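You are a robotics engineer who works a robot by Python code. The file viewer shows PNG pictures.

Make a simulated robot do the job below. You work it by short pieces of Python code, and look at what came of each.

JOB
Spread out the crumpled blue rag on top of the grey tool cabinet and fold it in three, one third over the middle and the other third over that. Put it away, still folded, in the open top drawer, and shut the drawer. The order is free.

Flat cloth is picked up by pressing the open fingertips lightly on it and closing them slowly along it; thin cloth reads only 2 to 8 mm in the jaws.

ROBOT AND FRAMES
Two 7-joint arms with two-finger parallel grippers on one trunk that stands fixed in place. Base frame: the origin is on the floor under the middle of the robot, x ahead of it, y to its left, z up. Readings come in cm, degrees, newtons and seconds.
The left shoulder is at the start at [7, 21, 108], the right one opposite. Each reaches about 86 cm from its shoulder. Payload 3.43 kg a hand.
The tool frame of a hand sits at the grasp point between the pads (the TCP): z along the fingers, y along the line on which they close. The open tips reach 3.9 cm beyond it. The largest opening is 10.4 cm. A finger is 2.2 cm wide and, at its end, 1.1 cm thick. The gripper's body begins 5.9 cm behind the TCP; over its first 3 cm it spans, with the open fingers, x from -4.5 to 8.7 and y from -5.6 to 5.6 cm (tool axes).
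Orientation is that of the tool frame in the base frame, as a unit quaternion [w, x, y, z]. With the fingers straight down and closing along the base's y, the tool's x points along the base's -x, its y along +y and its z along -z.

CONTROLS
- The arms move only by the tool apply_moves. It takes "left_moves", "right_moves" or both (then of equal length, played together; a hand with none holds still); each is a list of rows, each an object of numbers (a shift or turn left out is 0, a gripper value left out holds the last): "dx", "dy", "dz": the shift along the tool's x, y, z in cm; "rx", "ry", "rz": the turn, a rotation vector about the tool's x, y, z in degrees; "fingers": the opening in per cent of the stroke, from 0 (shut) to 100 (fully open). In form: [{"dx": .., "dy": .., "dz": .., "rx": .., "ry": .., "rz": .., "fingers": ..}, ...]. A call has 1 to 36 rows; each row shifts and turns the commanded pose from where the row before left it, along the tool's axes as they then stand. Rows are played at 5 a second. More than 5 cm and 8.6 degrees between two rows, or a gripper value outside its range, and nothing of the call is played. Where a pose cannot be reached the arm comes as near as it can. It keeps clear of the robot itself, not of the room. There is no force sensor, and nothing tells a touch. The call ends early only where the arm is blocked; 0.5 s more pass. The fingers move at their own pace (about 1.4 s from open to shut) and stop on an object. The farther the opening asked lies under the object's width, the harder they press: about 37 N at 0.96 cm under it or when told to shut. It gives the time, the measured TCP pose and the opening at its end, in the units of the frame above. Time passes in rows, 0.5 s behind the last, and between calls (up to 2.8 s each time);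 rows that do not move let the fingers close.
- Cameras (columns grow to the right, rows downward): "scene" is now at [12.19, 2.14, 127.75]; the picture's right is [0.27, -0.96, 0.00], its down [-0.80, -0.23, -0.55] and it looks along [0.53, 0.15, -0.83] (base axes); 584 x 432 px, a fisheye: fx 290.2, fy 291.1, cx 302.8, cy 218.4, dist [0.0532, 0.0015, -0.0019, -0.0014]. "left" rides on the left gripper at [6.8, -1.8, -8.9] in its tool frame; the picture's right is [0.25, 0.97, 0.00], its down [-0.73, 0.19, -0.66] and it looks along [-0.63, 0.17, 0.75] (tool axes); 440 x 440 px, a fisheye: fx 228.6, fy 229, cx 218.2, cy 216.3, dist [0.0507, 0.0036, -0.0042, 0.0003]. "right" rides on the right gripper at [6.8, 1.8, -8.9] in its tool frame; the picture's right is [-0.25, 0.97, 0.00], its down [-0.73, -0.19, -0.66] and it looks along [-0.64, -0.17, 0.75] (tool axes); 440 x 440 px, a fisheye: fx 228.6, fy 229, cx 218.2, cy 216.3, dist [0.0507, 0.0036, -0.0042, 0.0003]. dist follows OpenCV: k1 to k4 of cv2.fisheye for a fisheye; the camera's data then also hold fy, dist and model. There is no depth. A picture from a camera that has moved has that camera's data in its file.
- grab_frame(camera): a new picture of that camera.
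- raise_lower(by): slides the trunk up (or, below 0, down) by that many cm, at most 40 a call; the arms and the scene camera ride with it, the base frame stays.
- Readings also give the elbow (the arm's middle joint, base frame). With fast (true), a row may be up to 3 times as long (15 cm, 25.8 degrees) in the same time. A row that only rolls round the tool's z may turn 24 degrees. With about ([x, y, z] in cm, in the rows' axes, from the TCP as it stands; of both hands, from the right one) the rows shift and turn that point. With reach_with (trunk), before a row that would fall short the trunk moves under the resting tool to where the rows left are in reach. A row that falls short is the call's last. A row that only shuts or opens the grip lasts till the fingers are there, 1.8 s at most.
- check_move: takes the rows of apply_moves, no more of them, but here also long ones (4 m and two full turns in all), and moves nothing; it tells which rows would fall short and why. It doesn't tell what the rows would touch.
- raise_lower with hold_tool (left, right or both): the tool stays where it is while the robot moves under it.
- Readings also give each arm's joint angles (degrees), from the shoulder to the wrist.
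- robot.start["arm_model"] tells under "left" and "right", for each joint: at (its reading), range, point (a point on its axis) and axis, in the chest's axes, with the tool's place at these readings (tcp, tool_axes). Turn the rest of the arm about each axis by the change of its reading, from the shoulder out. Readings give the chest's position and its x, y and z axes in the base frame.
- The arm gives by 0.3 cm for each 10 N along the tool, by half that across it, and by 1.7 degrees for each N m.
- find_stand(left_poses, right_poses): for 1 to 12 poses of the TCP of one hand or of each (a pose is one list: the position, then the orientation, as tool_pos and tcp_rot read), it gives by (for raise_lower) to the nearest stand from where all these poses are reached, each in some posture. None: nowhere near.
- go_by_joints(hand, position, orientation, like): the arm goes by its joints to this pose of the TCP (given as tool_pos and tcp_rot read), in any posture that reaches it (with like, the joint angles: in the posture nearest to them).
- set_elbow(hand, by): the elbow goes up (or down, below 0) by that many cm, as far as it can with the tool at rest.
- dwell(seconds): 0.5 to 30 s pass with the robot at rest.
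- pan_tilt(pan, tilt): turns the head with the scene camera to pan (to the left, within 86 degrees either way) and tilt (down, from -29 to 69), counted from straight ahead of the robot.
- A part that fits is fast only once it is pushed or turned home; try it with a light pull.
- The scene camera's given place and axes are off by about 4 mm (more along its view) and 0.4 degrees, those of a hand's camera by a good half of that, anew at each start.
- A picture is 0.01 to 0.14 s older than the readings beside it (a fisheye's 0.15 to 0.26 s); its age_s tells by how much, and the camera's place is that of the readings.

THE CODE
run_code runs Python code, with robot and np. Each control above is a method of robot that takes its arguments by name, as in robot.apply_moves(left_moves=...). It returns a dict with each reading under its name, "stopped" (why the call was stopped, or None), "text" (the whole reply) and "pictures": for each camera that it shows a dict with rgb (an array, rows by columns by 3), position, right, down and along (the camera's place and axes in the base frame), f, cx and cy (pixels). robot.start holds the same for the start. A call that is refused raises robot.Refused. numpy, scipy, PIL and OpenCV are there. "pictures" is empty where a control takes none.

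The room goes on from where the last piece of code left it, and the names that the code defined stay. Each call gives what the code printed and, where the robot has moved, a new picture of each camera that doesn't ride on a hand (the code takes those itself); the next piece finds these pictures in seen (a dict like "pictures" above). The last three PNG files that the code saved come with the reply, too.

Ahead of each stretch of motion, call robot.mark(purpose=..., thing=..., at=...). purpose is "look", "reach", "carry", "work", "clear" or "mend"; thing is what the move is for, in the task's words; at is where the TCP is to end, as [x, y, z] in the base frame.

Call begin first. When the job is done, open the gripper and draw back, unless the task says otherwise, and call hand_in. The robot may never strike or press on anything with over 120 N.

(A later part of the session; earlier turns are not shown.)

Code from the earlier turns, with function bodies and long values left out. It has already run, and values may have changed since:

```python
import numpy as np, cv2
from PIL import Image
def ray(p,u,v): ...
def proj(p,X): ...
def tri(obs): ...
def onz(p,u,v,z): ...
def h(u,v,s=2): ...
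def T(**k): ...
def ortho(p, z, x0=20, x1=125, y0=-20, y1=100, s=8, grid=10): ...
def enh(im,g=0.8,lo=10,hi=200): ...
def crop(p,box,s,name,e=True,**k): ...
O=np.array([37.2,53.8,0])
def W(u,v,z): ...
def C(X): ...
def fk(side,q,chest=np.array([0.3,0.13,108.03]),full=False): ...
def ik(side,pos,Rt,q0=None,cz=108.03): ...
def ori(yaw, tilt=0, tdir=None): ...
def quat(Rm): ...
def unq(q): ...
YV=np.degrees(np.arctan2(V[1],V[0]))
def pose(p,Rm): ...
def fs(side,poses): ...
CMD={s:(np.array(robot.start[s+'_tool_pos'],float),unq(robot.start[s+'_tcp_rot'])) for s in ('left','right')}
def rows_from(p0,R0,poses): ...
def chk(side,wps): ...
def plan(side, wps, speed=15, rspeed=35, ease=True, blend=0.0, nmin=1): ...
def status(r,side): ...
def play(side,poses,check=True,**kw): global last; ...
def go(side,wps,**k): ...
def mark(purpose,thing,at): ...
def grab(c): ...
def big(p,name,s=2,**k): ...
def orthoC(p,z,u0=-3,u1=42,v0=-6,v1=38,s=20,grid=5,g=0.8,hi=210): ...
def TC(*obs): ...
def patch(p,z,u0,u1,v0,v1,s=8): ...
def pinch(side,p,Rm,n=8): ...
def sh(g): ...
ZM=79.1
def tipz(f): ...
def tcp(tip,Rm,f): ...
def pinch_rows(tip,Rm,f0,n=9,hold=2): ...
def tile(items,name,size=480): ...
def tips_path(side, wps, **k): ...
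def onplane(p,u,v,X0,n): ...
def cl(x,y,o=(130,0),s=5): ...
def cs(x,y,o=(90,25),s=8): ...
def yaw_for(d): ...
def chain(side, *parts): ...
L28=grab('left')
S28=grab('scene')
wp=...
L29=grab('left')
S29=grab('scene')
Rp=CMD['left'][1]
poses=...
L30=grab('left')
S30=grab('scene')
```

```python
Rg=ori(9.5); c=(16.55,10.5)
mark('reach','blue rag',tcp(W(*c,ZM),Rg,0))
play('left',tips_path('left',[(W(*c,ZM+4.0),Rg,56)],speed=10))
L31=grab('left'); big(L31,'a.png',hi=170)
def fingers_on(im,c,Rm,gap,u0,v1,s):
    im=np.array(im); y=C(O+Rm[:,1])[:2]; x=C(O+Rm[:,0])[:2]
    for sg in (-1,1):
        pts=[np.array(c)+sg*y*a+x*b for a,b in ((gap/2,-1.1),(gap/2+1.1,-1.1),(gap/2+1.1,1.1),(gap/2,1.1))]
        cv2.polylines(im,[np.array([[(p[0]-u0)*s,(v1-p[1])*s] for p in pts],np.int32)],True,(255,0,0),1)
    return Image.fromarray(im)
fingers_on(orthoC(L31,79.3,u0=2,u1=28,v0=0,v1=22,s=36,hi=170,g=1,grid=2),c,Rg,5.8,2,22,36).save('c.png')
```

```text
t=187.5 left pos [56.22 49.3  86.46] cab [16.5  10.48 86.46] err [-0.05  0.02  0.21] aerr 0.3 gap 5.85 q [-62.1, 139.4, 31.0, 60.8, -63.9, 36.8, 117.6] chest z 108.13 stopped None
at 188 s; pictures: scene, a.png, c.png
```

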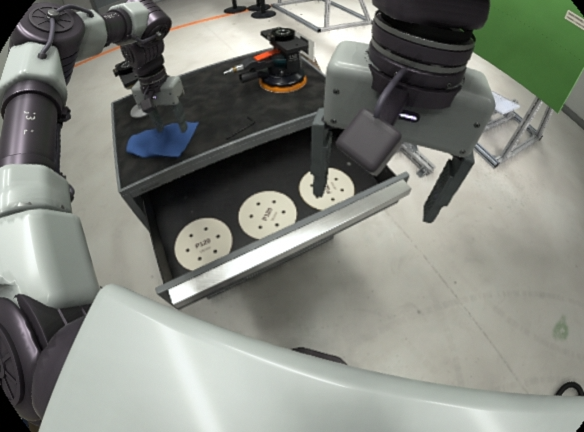

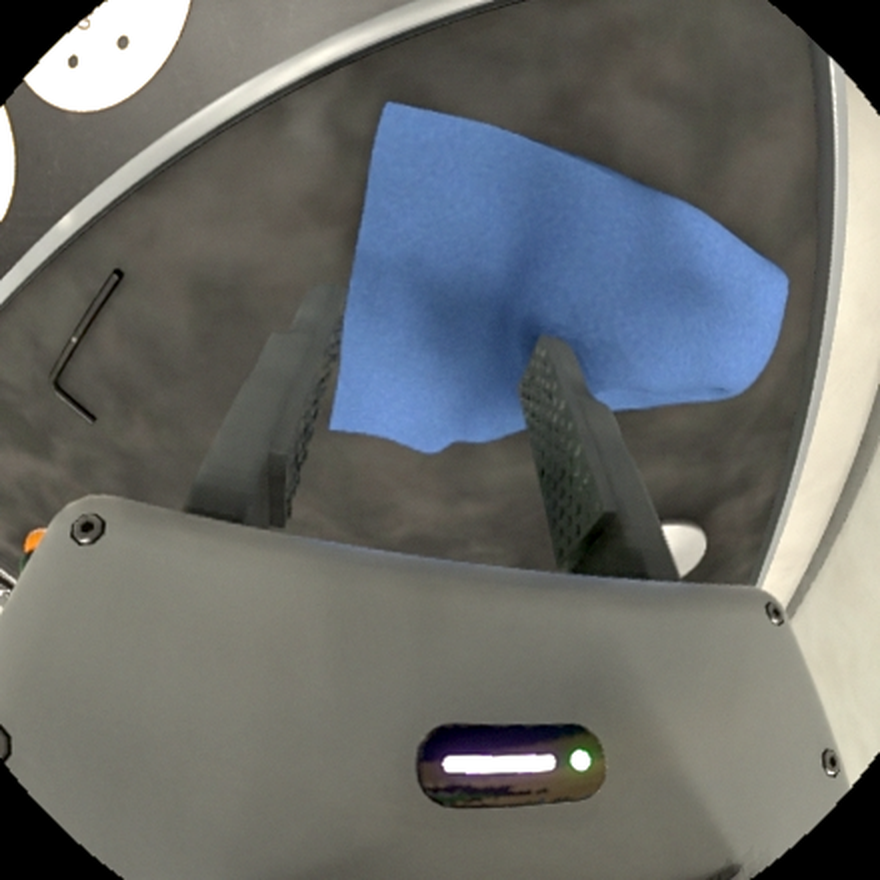

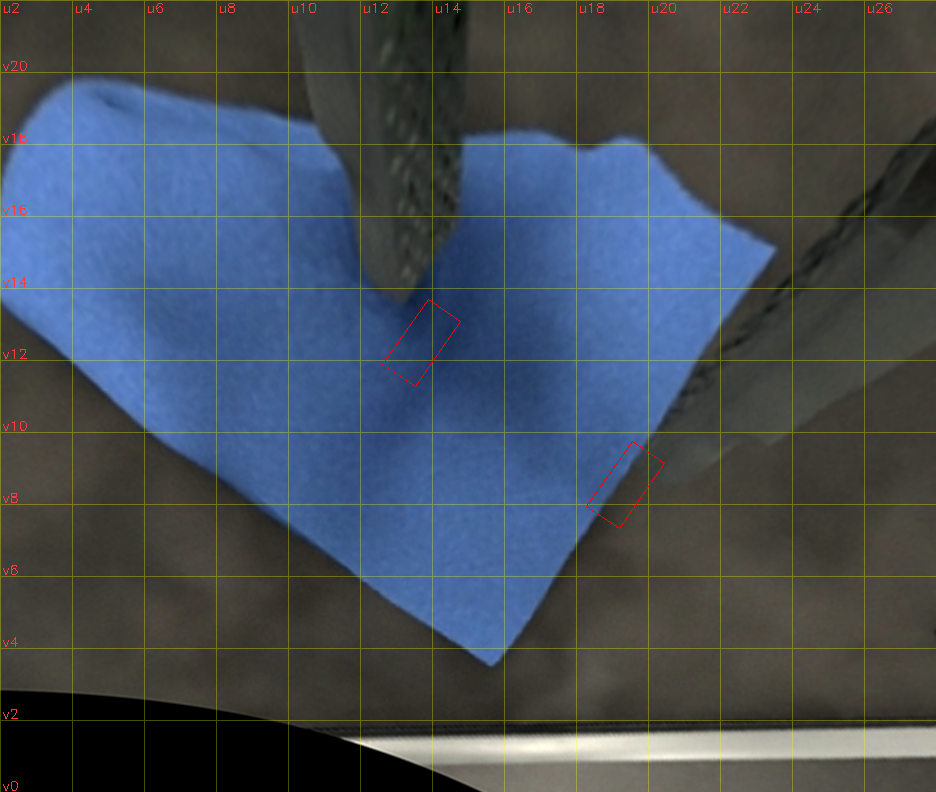

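```python
c=(16.25,10.25); tip=W(*c,ZM-0.15)
play('left',tips_path('left',[(W(*c,ZM+1.2),Rg,53),(tip,Rg,53)],speed=5)+pinch_rows(tip,Rg,53,n=8,hold=1))
L32=grab('left'); S32=grab('scene'); big(L32,'a.png',hi=170); crop(S32,(110,90,220,180),9,'b.png',lo=0,hi=150,g=0.9)
```

```text
t=190.9 left pos [55.73 49.28 81.53] cab [16.17 10.11 81.53] err [-0.15 -0.04  0.37] aerr 0.3 gap 0.23 q [-66.5, 137.8, 30.2, 63.4, -56.7, 34.0, 121.9] chest z 107.89 stopped None
at 191 s; pictures: scene, a.png, b.png
```

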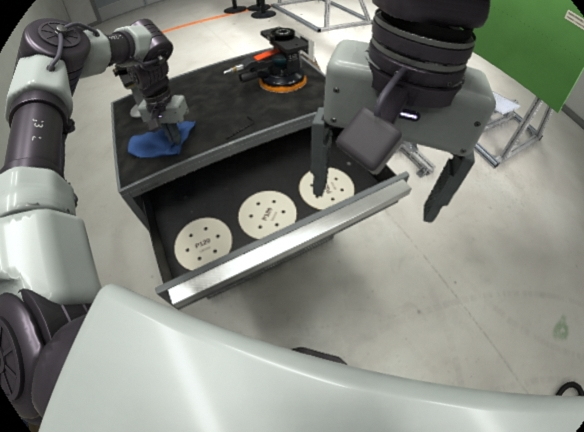

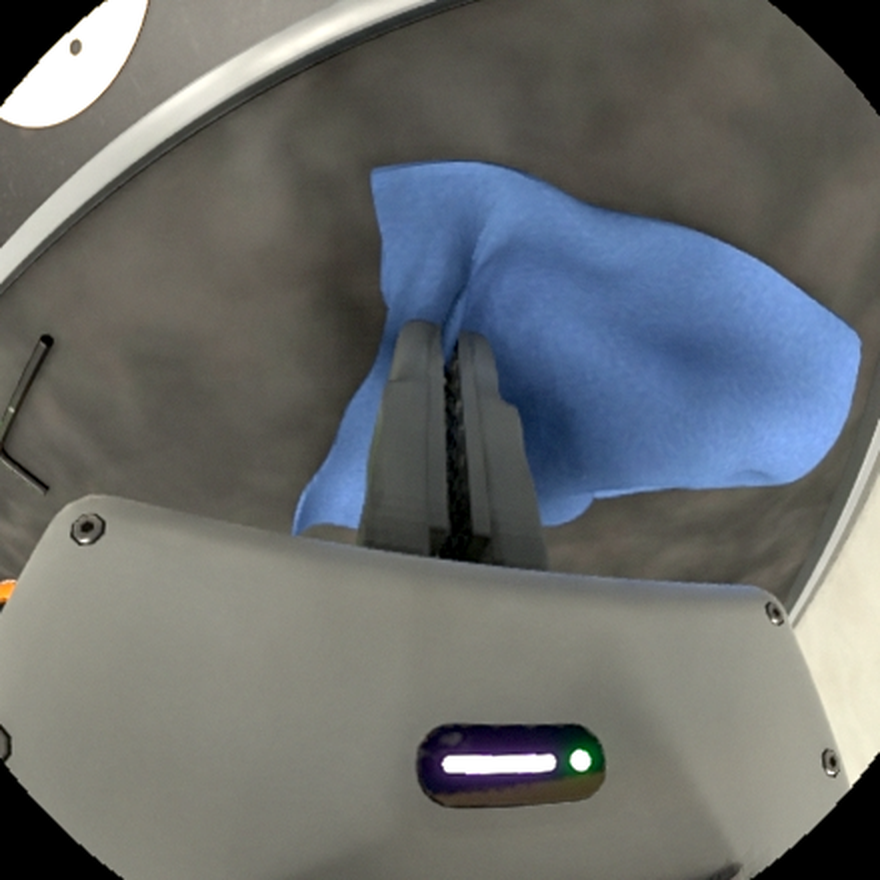

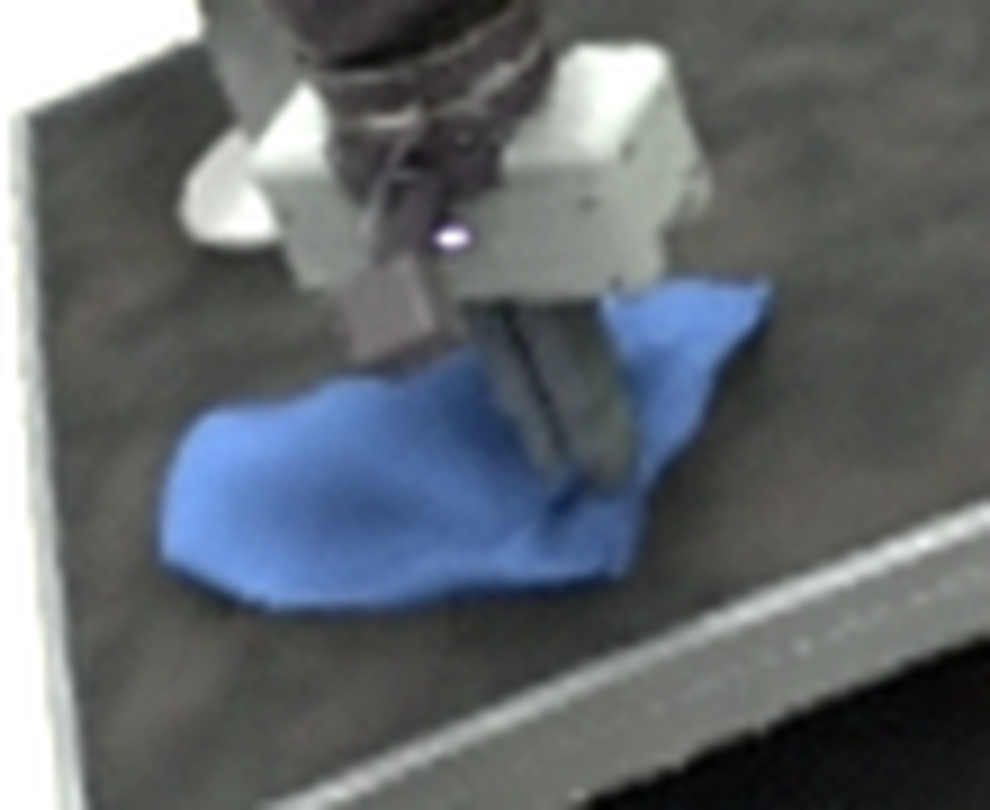

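```python
Rh=ori(YV,8,YV)
wp=[(W(15,10.8,86),ori(14),0),(W(9,12,100),Rh,0)]
print(chk('left',[(tcp(*w),w[1]) for w in wp]))
mark('work','blue rag',tcp(*wp[-1]))
play('left',tips_path('left',wp,speed=12,blend=3))
L33=grab('left'); S33=grab('scene'); big(L33,'a.png',hi=170); crop(S33,(90,50,200,180),7,'b.png',lo=0,hi=130,g=0.8)
```

```text
every row is in reach
t=194.4 left pos [ 51.79  55.31 102.45] cab [  9.1   11.5  102.45] err [-0.07 -0.21  0.27] aerr 0.2 gap 0.23 q [-38.4, 138.6, 19.4, 62.0, -75.0, 39.5, 139.6] chest z 107.97 stopped None
at 194 s; pictures: scene, a.png, b.png
```

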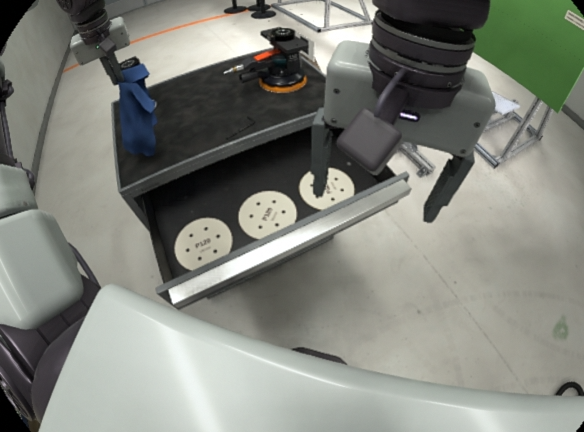

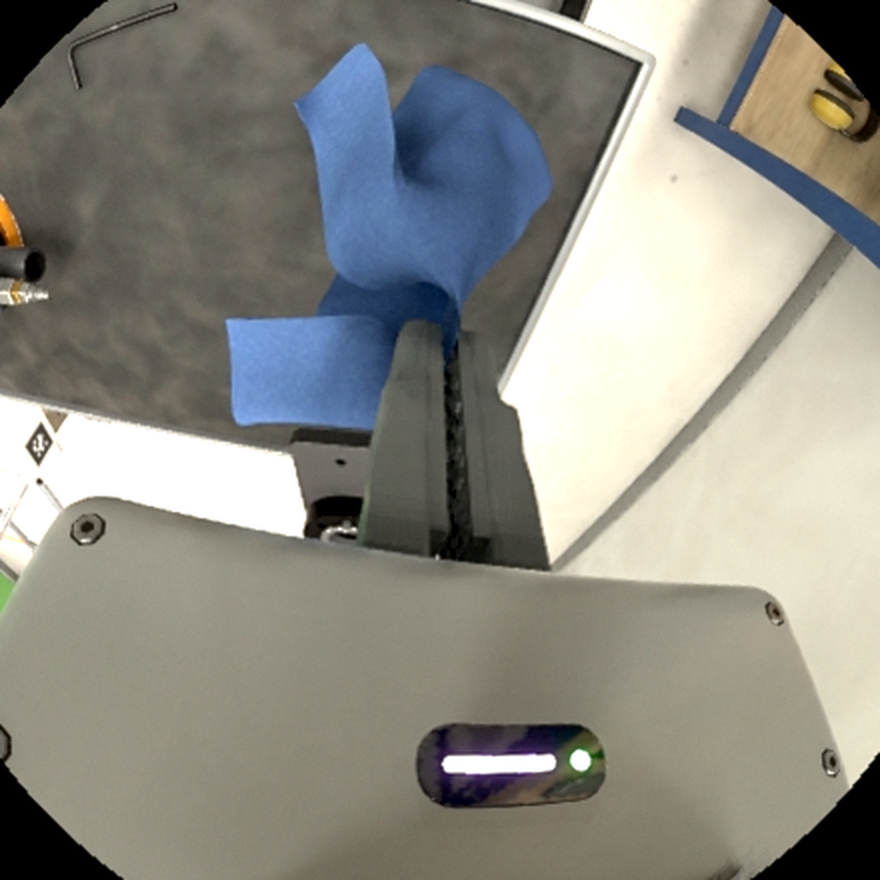

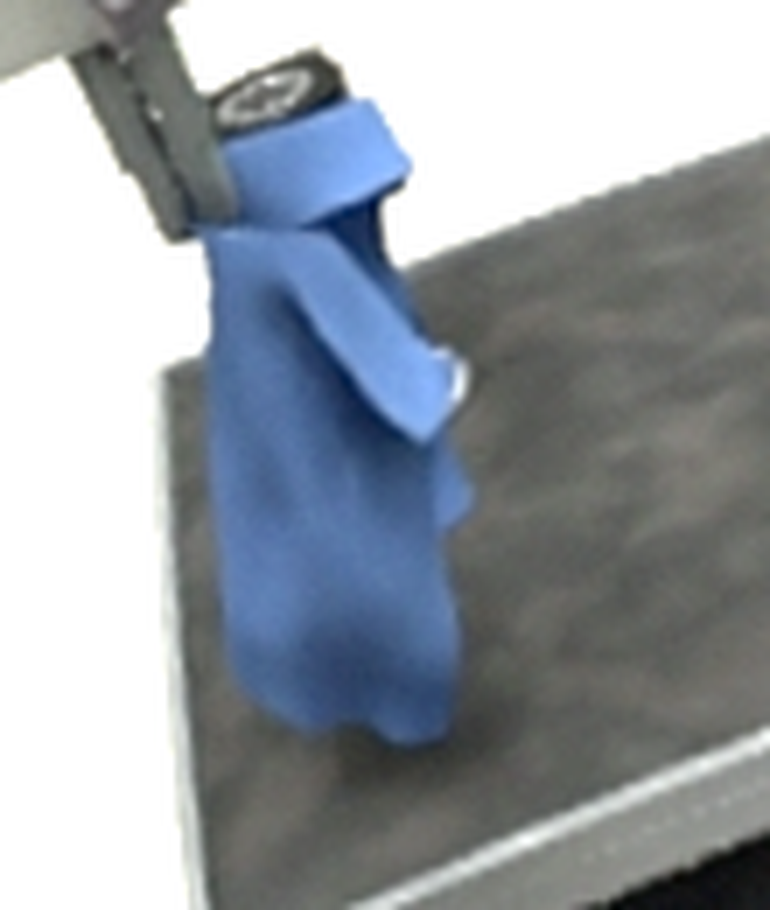

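```python
L34=grab('left'); S34=grab('scene'); crop(L34,(105,10,295,225),4,'a.png',lo=0,hi=140,g=0.9); crop(S34,(105,65,175,170),9,'b.png',lo=0,hi=120,g=0.9)
for nm,a,b in (('front corner',(295,104),(450,385)),('f2',(362,42),(425,440)),('back corner',(226,320),(408,172)),('b2',(238,424),(365,98)),('bottom',(435,66),(425,742)),('bottom left',(550,185),(240,695))):
    print(nm,TC((L33,*h(*a)),(S33,*cs(*b,(90,50),7))))
```

```text
front corner (array([15.32,  6.93, 94.53]), [0.12, 0.12])
f2 (array([13.84,  4.65, 94.24]), [0.4, 0.4])
back corner (array([16.03, 13.02, 99.09]), [0.32, 0.32])
b2 (array([ 15.34,  16.33, 100.68]), [0.42, 0.42])
bottom (array([10.58,  5.64, 82.88]), [0.71, 0.71])
bottom left (array([ 3.73, 10.03, 84.75]), [0.23, 0.23])
at 196 s; pictures: a.png, b.png
```

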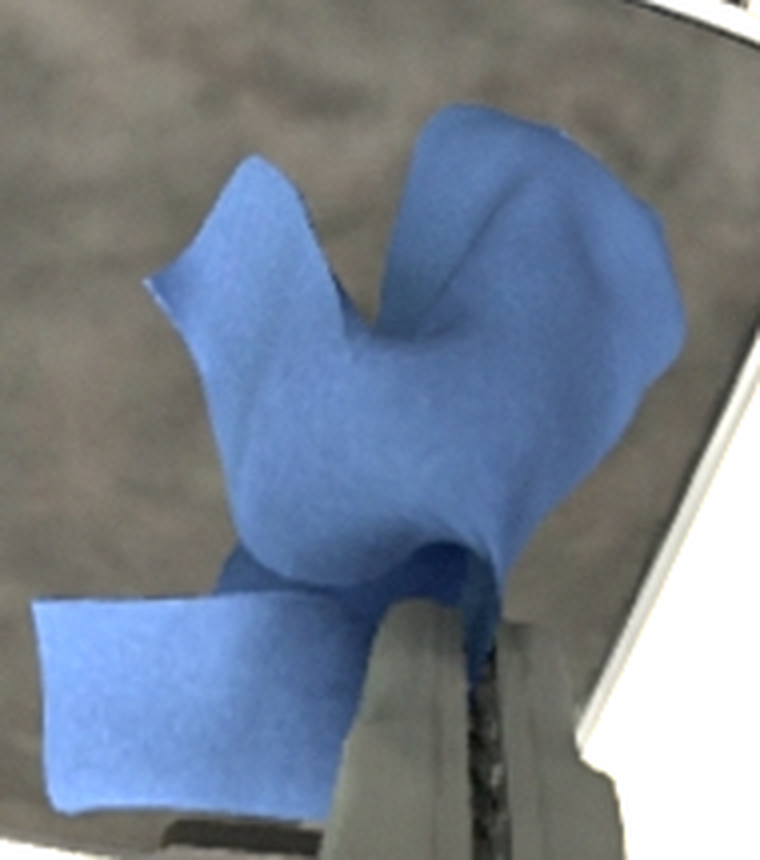

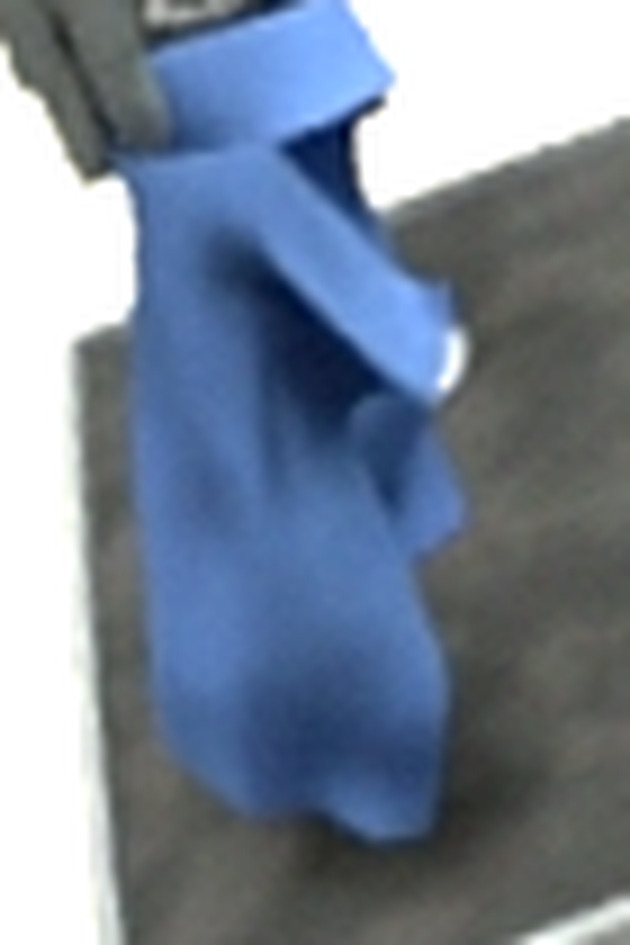

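```python
wp=[(W(26.5,14.5,100),ori(YV+6,22,35),0)]
wp2=[(W(26,14.5,96),ori(YV+6,22,35),0),(W(20,14.3,91),ori(YV+6,17,38),0),(W(12,14,85.5),ori(YV+3,10,YV),0),(W(6,13.8,82.5),ori(YV,8,YV),0)]
print(chk('left',[(tcp(*w),w[1]) for w in wp+wp2]))
mark('work','blue rag',tcp(*wp2[-1]))
play('left',tips_path('left',wp,speed=12,blend=3))
L35=grab('left'); S35=grab('scene'); big(L35,'a.png',hi=170); crop(S35,(150,30,240,140),8,'b.png',lo=0,hi=130,g=0.8)
```

```text
every row is in reach
t=197.9 left pos [ 65.26  44.49 102.24] cab [ 26.25  13.59 102.24] err [-0.14  0.02  0.19] aerr 0.3 gap 0.23 q [-58.8, 146.2, 61.0, 48.5, -83.3, 10.4, 151.3] chest z 107.69 stopped None
at 198 s; pictures: scene, a.png, b.png
```

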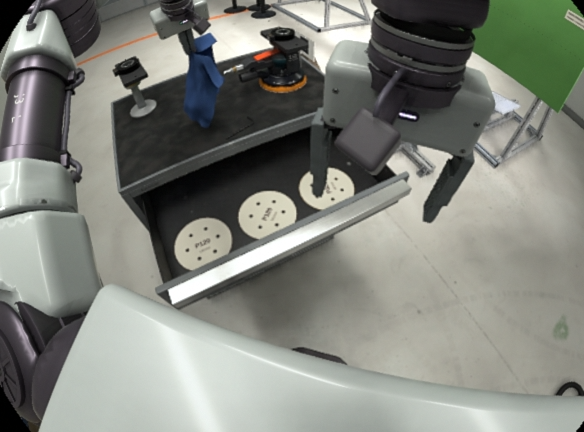

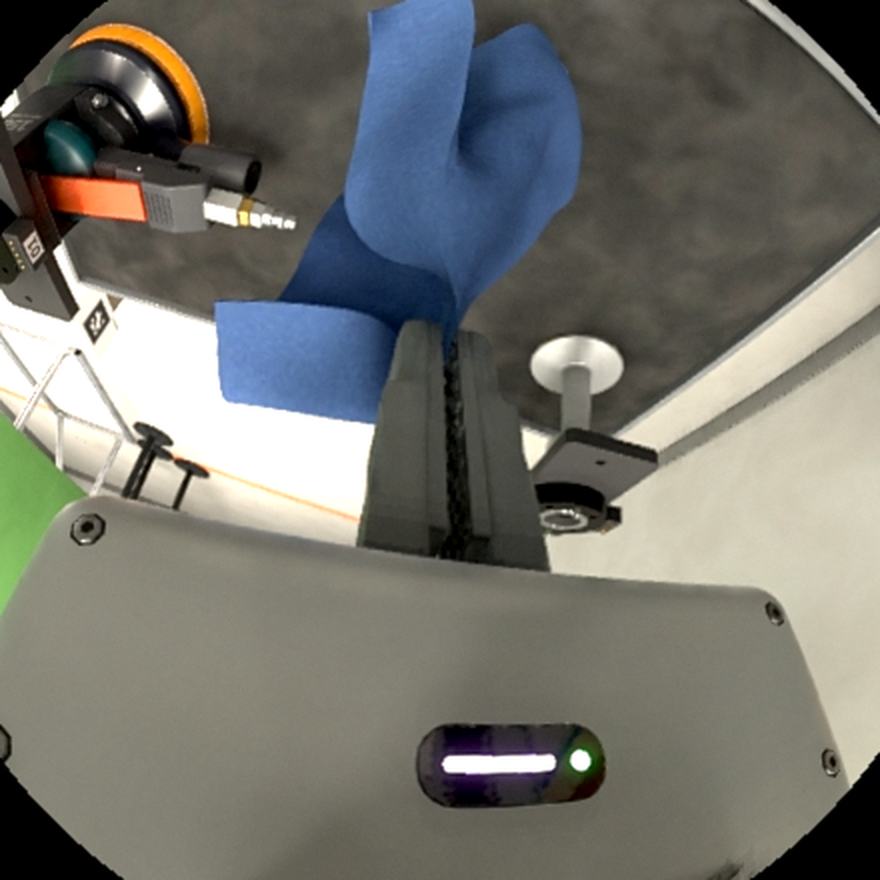

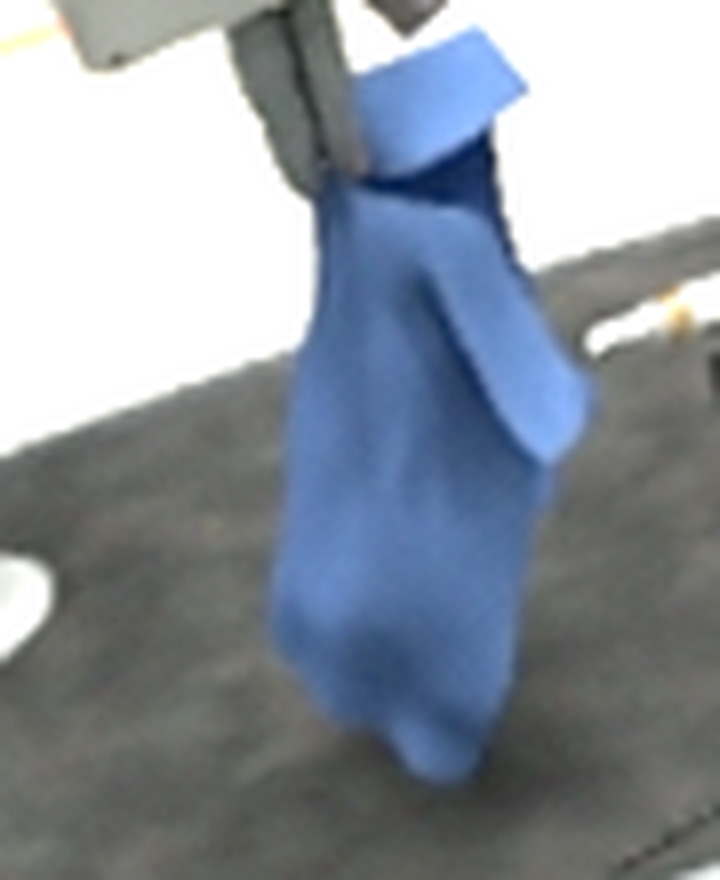

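```python
play('left',tips_path('left',wp2,speed=9,blend=1.5))
L36=grab('left'); S36=grab('scene'); big(L36,'a.png',hi=170); crop(S36,(100,80,230,190),7,'b.png',lo=0,hi=150,g=0.9); orthoC(L36,79.6,u0=-2,u1=34,v0=-1,v1=29,s=26,hi=170,g=1).save('c.png')
```

```text
t=203.6 left pos [50.81 58.74 85.09] cab [ 5.96 13.19 85.09] err [-0.24 -0.18  0.41] aerr 0.2 gap 0.23 q [-57.5, 123.1, 34.3, 67.2, -65.5, 20.0, 142.9] chest z 107.83 stopped None
at 204 s; pictures: scene, a.png, b.png, c.png
```

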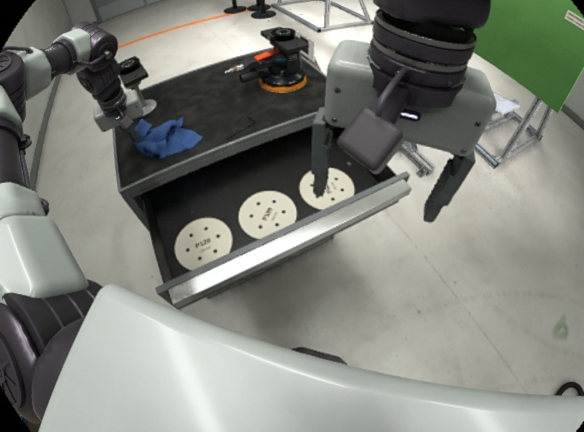

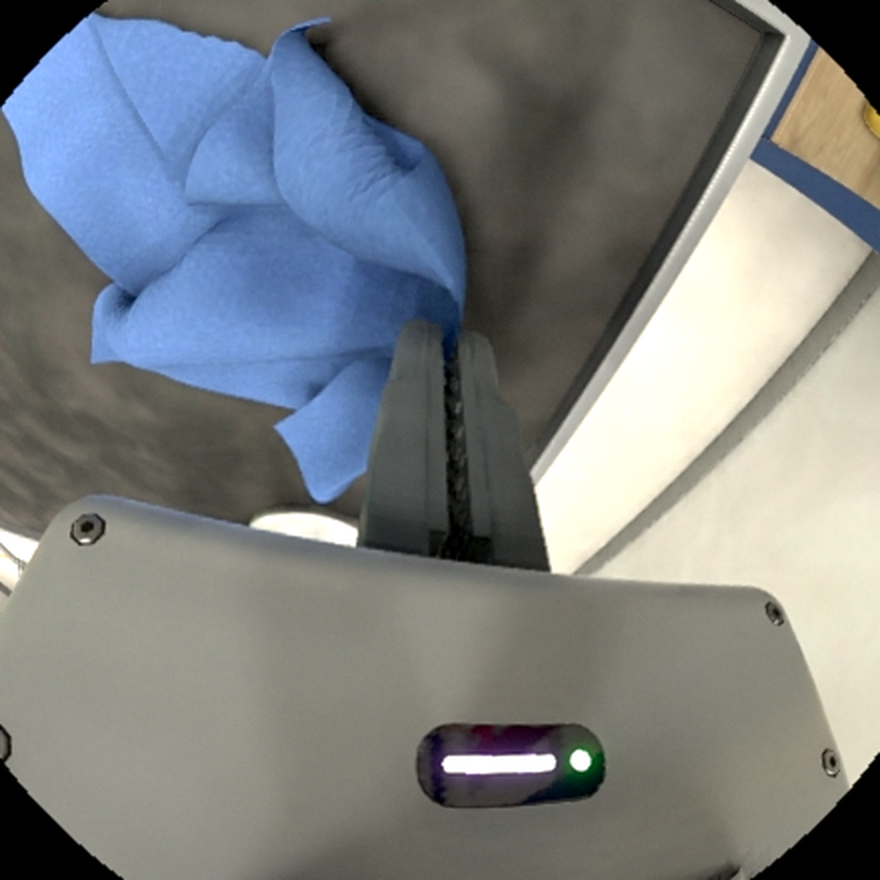

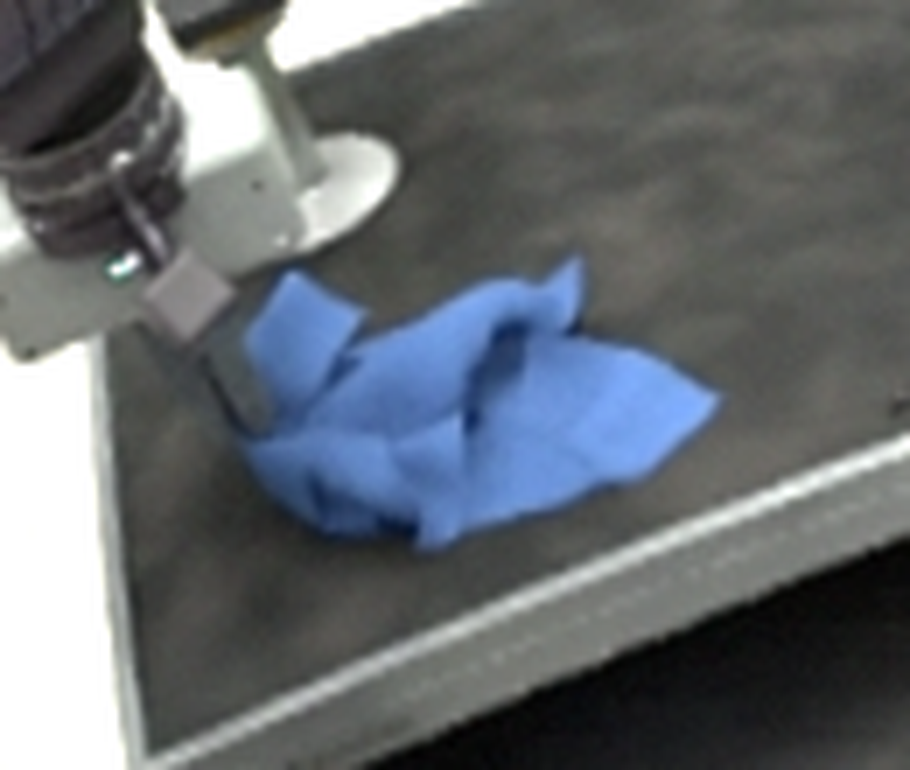

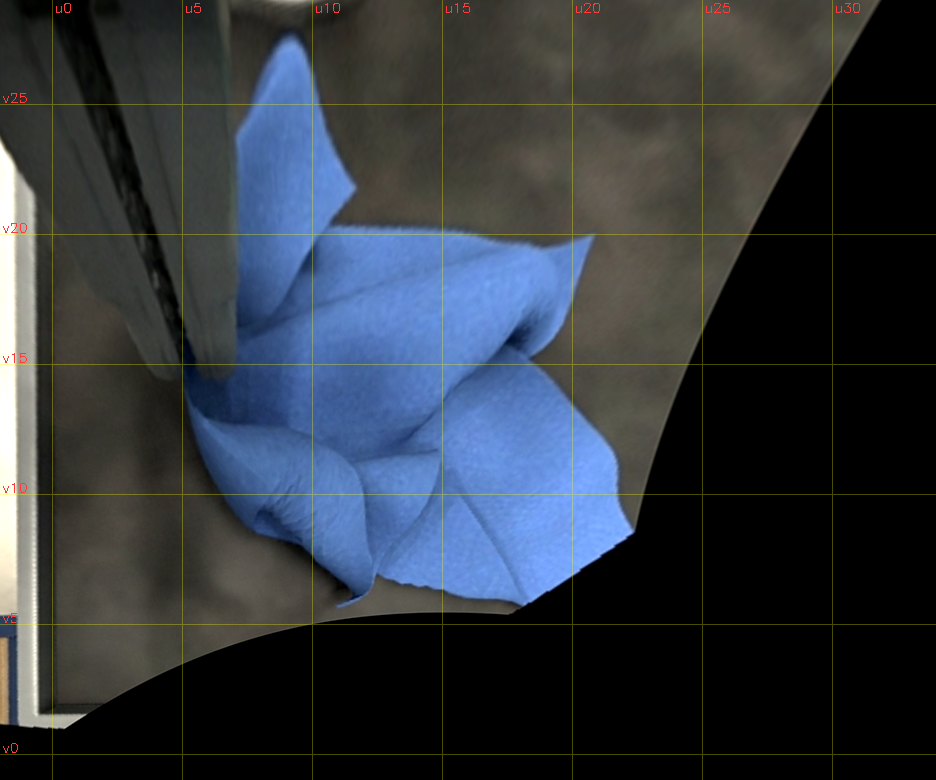

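```python
Rp=CMD['left'][1]
mark('clear','blue rag',W(14,11,96))
poses=chain('left',lambda:[(tcp(W(6-0.4*(i+1),13.8,82.5),Rp,f),Rp,f) for i,f in enumerate((14,28,42))],
  lambda:plan('left',[(W(4.5,12.5,92),ori(40,6,40),60),(W(14,12,96),ori(30),100)],speed=13,rspeed=38,blend=3))
play('left',poses)
def blue(p,box,s,name,lo=40,hi=170):
    g=p['rgb'].astype(float)[...,2]
    im=Image.fromarray(np.clip((g-lo)/(hi-lo)*255,0,255).astype(np.uint8)).crop(box); im.resize((im.width*s,im.height*s),Image.BICUBIC).save(name)
L37=grab('left'); S37=grab('scene'); big(L37,'a.png',hi=170); crop(S37,(110,90,220,180),9,'b.png',lo=0,hi=150,g=0.9); orthoC(L37,79.6,u0=-2,u1=32,v0=-1,v1=29,s=28,hi=170,g=1).save('c.png')
```

```text
t=206.5 left pos [55.19 52.23 96.12] cab [13.68 11.79 96.12] err [-0.38  0.08  0.12] aerr 0.3 gap 10.43 q [-52.9, 144.9, 17.1, 52.4, -68.4, 52.5, 128.1] chest z 108.11 stopped None
at 206 s; pictures: scene, a.png, b.png, c.png
```

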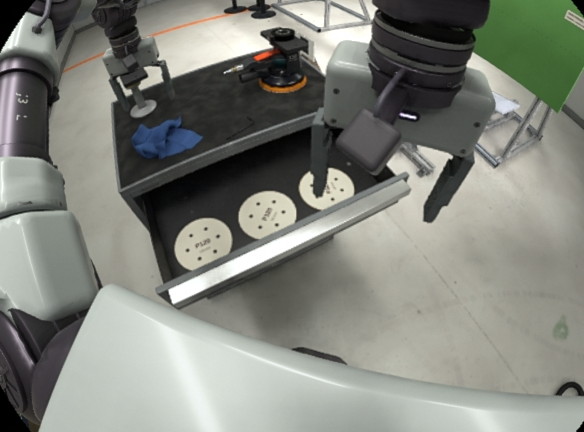

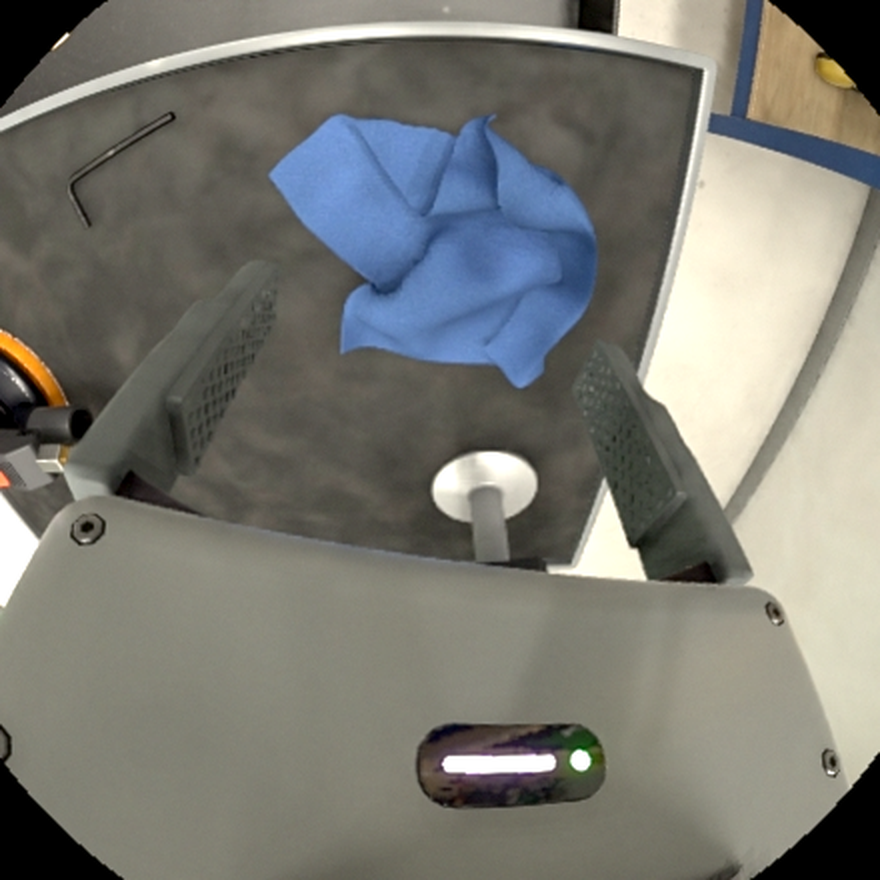

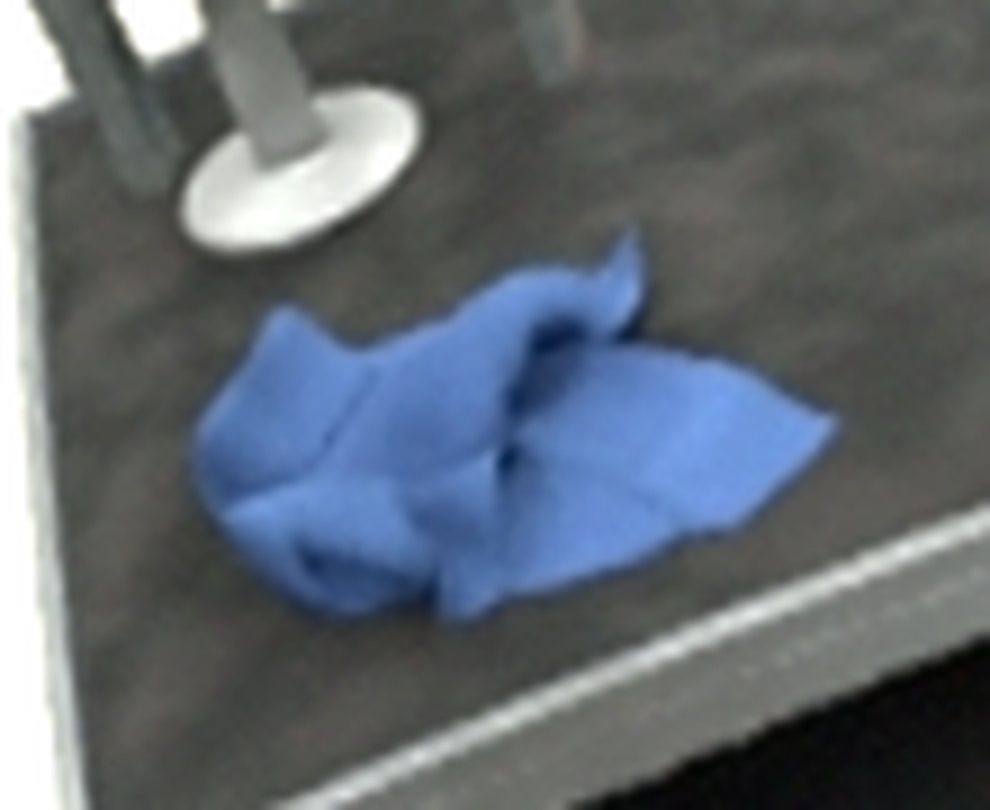

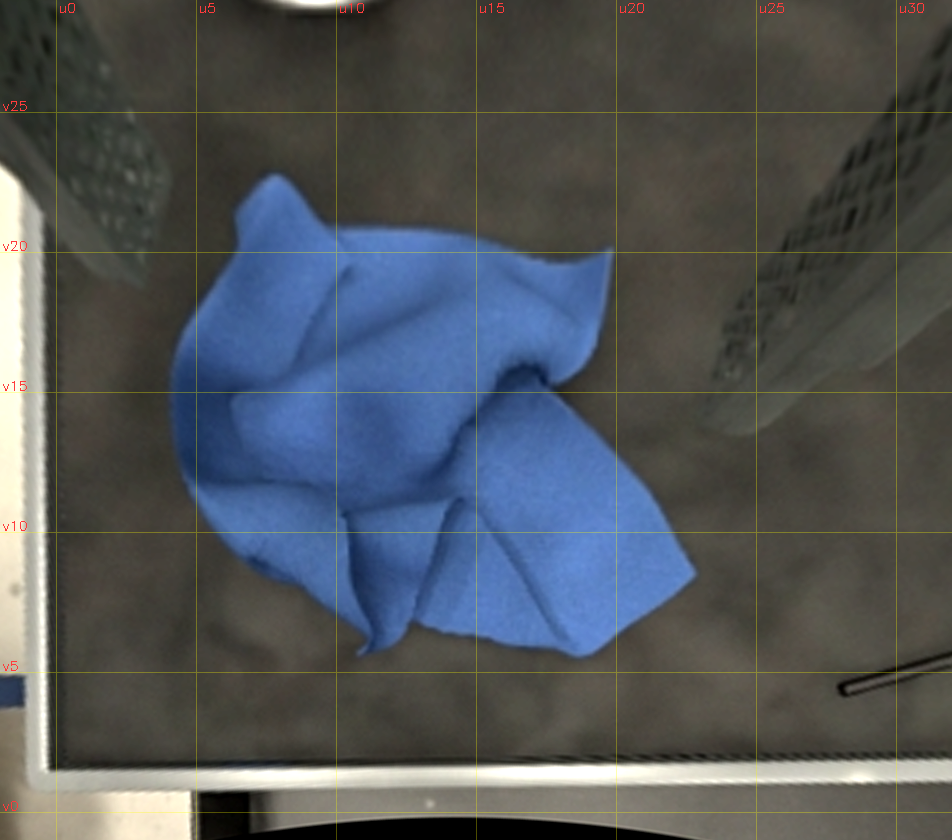

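```python
# average a few frames to cut the grain
def avg(c,n=6):
    ps=[grab(c) for _ in range(n)]; p=dict(ps[-1]); p['rgb']=np.mean([q['rgb'].astype(float) for q in ps],0).round().astype(np.uint8); return p
L38=avg('left'); S38=avg('scene')
def sharp(p,box,s,name,lo=50,hi=160,amt=1.5):
    g=p['rgb'].astype(np.float32)[box[1]:box[3],box[0]:box[2]]; g=0.5*g[...,2]+0.75*g[...,1]
    g=cv2.resize(g,None,fx=s,fy=s,interpolation=cv2.INTER_CUBIC)
    g=g+amt*(cv2.GaussianBlur(g,(0,0),s*0.5)-cv2.GaussianBlur(g,(0,0),s*3))
    Image.fromarray(np.clip((g-lo)/(hi-lo)*255,0,255).astype(np.uint8)[::-1,::-1] if 'flip' in name else np.clip((g-lo)/(hi-lo)*255,0,255).astype(np.uint8)).save(name)
sharp(L38,(128,50,305,200),6,'a_flip.png')
sharp(S38,(125,110,210,165),12,'b.png',lo=20,hi=160)
```

```text
at 206 s; pictures: a_flip.png, b.png
```

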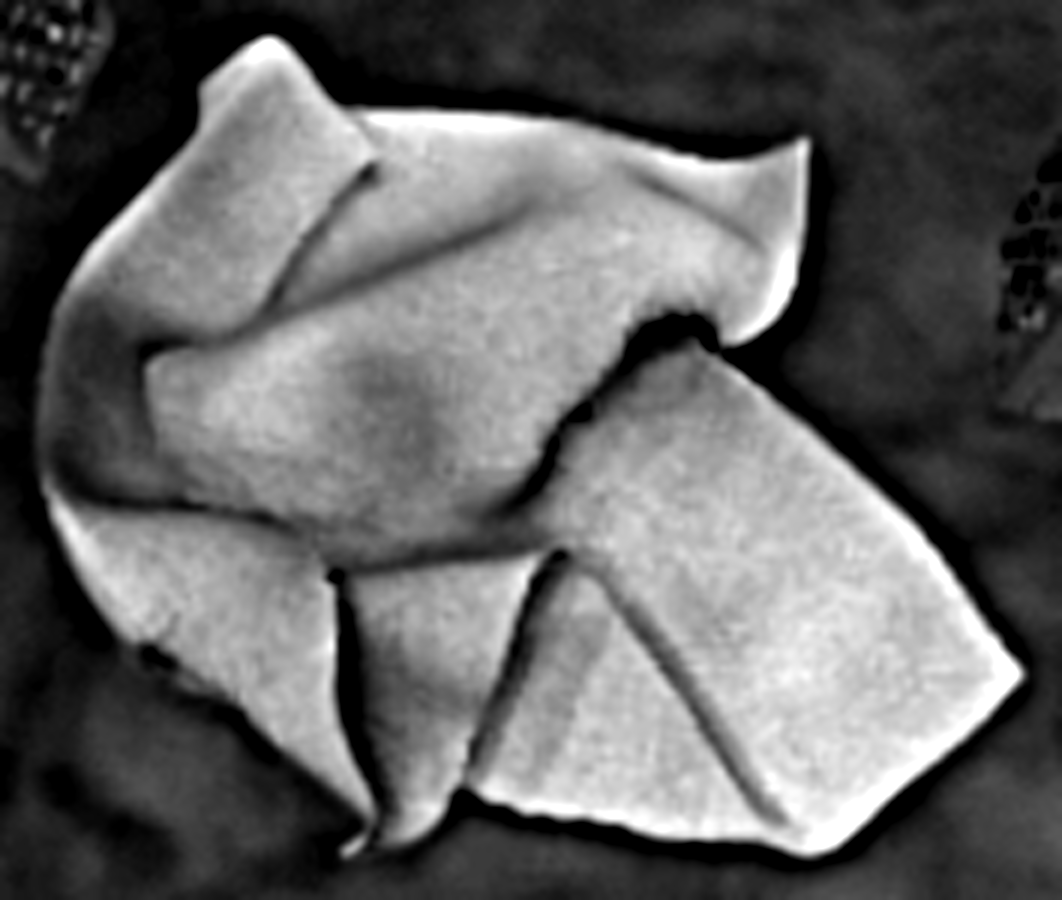

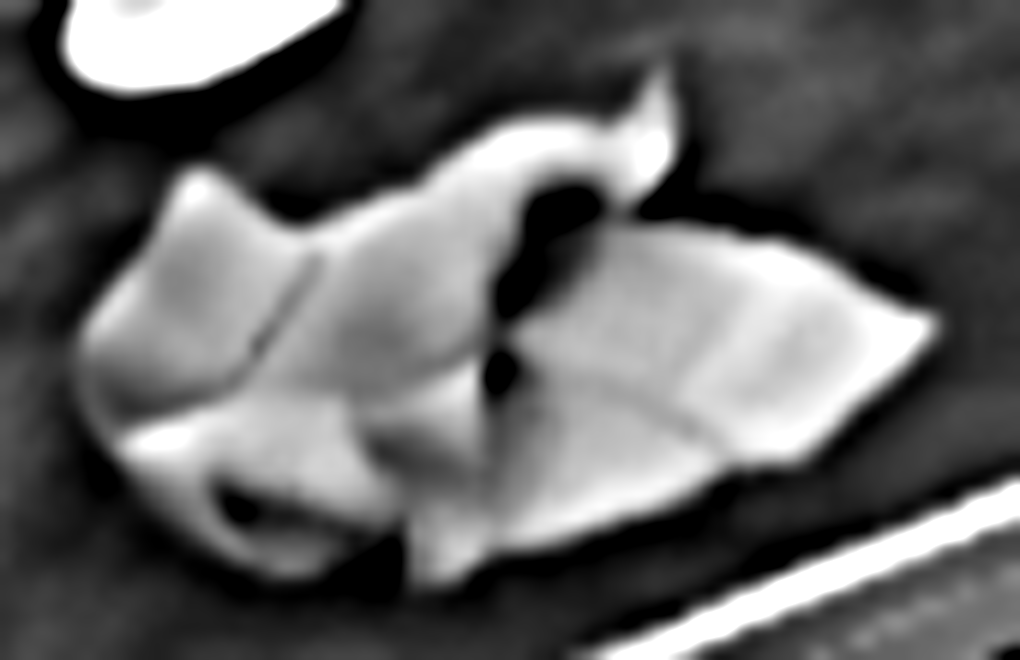

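```python
def lf(x,y): return (128+(1062-x)/6-.5,50+(900-y)/6-.5)
def sc(x,y): return (125+x/12-.5,110+y/12-.5)
for nm,X,uv in (('K3',onz(L38,*lf(1025,675),79.3),sc(938,322)),('hex tip',onz(L38,*h(173,117),79.35),h(453,278)),('hex elbow',onz(L38,*h(70,183),79.35),h(510,243))):
    print(nm,C(X).round(2),np.array(uv)-proj(S38,X))
def fixS(p): q=dict(p); q['cx']=p['cx']+DS[0]; q['cy']=p['cy']+DS[1]; return q
DS=np.array(sc(938,322))-proj(S38,onz(L38,*lf(1025,675),79.3))
Sf=fixS(S38)
for nm,a,b in (('K4',(550,555),(478,360)),('K4 left',(340,575),(350,405)),('tip',(345,855),(410,585)),('K4 front',(470,790),(490,550)),('K2',(808,140),(662,65)),('K2 low',(745,345),(630,205)),('K1',(378,160),(318,255)),('K1 fold',(270,37),(200,168)),('left',(50,500),(120,445)),('front fold',(815,855),(790,462))):
    print(nm,TC((L38,*lf(*a)),(Sf,*sc(*b))))
```

```text
K3 [22.98  8.54 79.3 ] [ 2.2215309  -3.32472939]
hex tip [28.17  4.48 79.35] [ 2.85293533 -2.46182167]
hex elbow [36.56  6.85 79.35] [ 4.51072835 -4.08897766]
K4 (array([13.77, 10.63, 81.49]), [0.43, 0.43])
K4 left (array([10.61, 10.13, 81.99]), [0.11, 0.11])
tip (array([10.72,  5.6 , 80.42]), [0.16, 0.16])
K4 front (array([12.56,  6.82, 79.49]), [0.31, 0.31])
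K2 (array([19.36, 19.01, 81.37]), [0.09, 0.09])
K2 low (array([17.7 , 14.76, 80.93]), [0.18, 0.18])
K1 (array([10.31, 19.53, 79.66]), [0.26, 0.26])
K1 fold (array([ 8.35, 20.84, 82.34]), [0.11, 0.11])
left (array([ 5.69, 10.88, 82.85]), [0.15, 0.15])
front fold (array([18.83,  5.59, 79.53]), [0.07, 0.07])
at 206 s; pictures: none, as the robot has not moved
```

```python
Rg=ori(-5)
mark('reach','blue rag',tcp(W(20,9,ZM+4),Rg,56))
play('left',tips_path('left',[(W(20,10,ZM+6),Rg,85)],speed=10))
L39=avg('left',3); big(L39,'a.png',hi=170); sharp(L39,(110,20,350,230),4,'b_flip.png'); orthoC(L39,79.4,u0=4,u1=30,v0=1,v1=23,s=36,hi=170,g=1,grid=2).save('c.png')
```

```text
t=208.4 left pos [58.18 46.33 88.77] cab [19.99  9.81 88.77] err [-0.14 -0.13  0.02] aerr 0.3 gap 8.83 q [-58.1, 146.2, 21.1, 63.1, -54.3, 44.2, 112.6] chest z 108.1 stopped None
at 208 s; pictures: scene, a.png, b_flip.png, c.png
```

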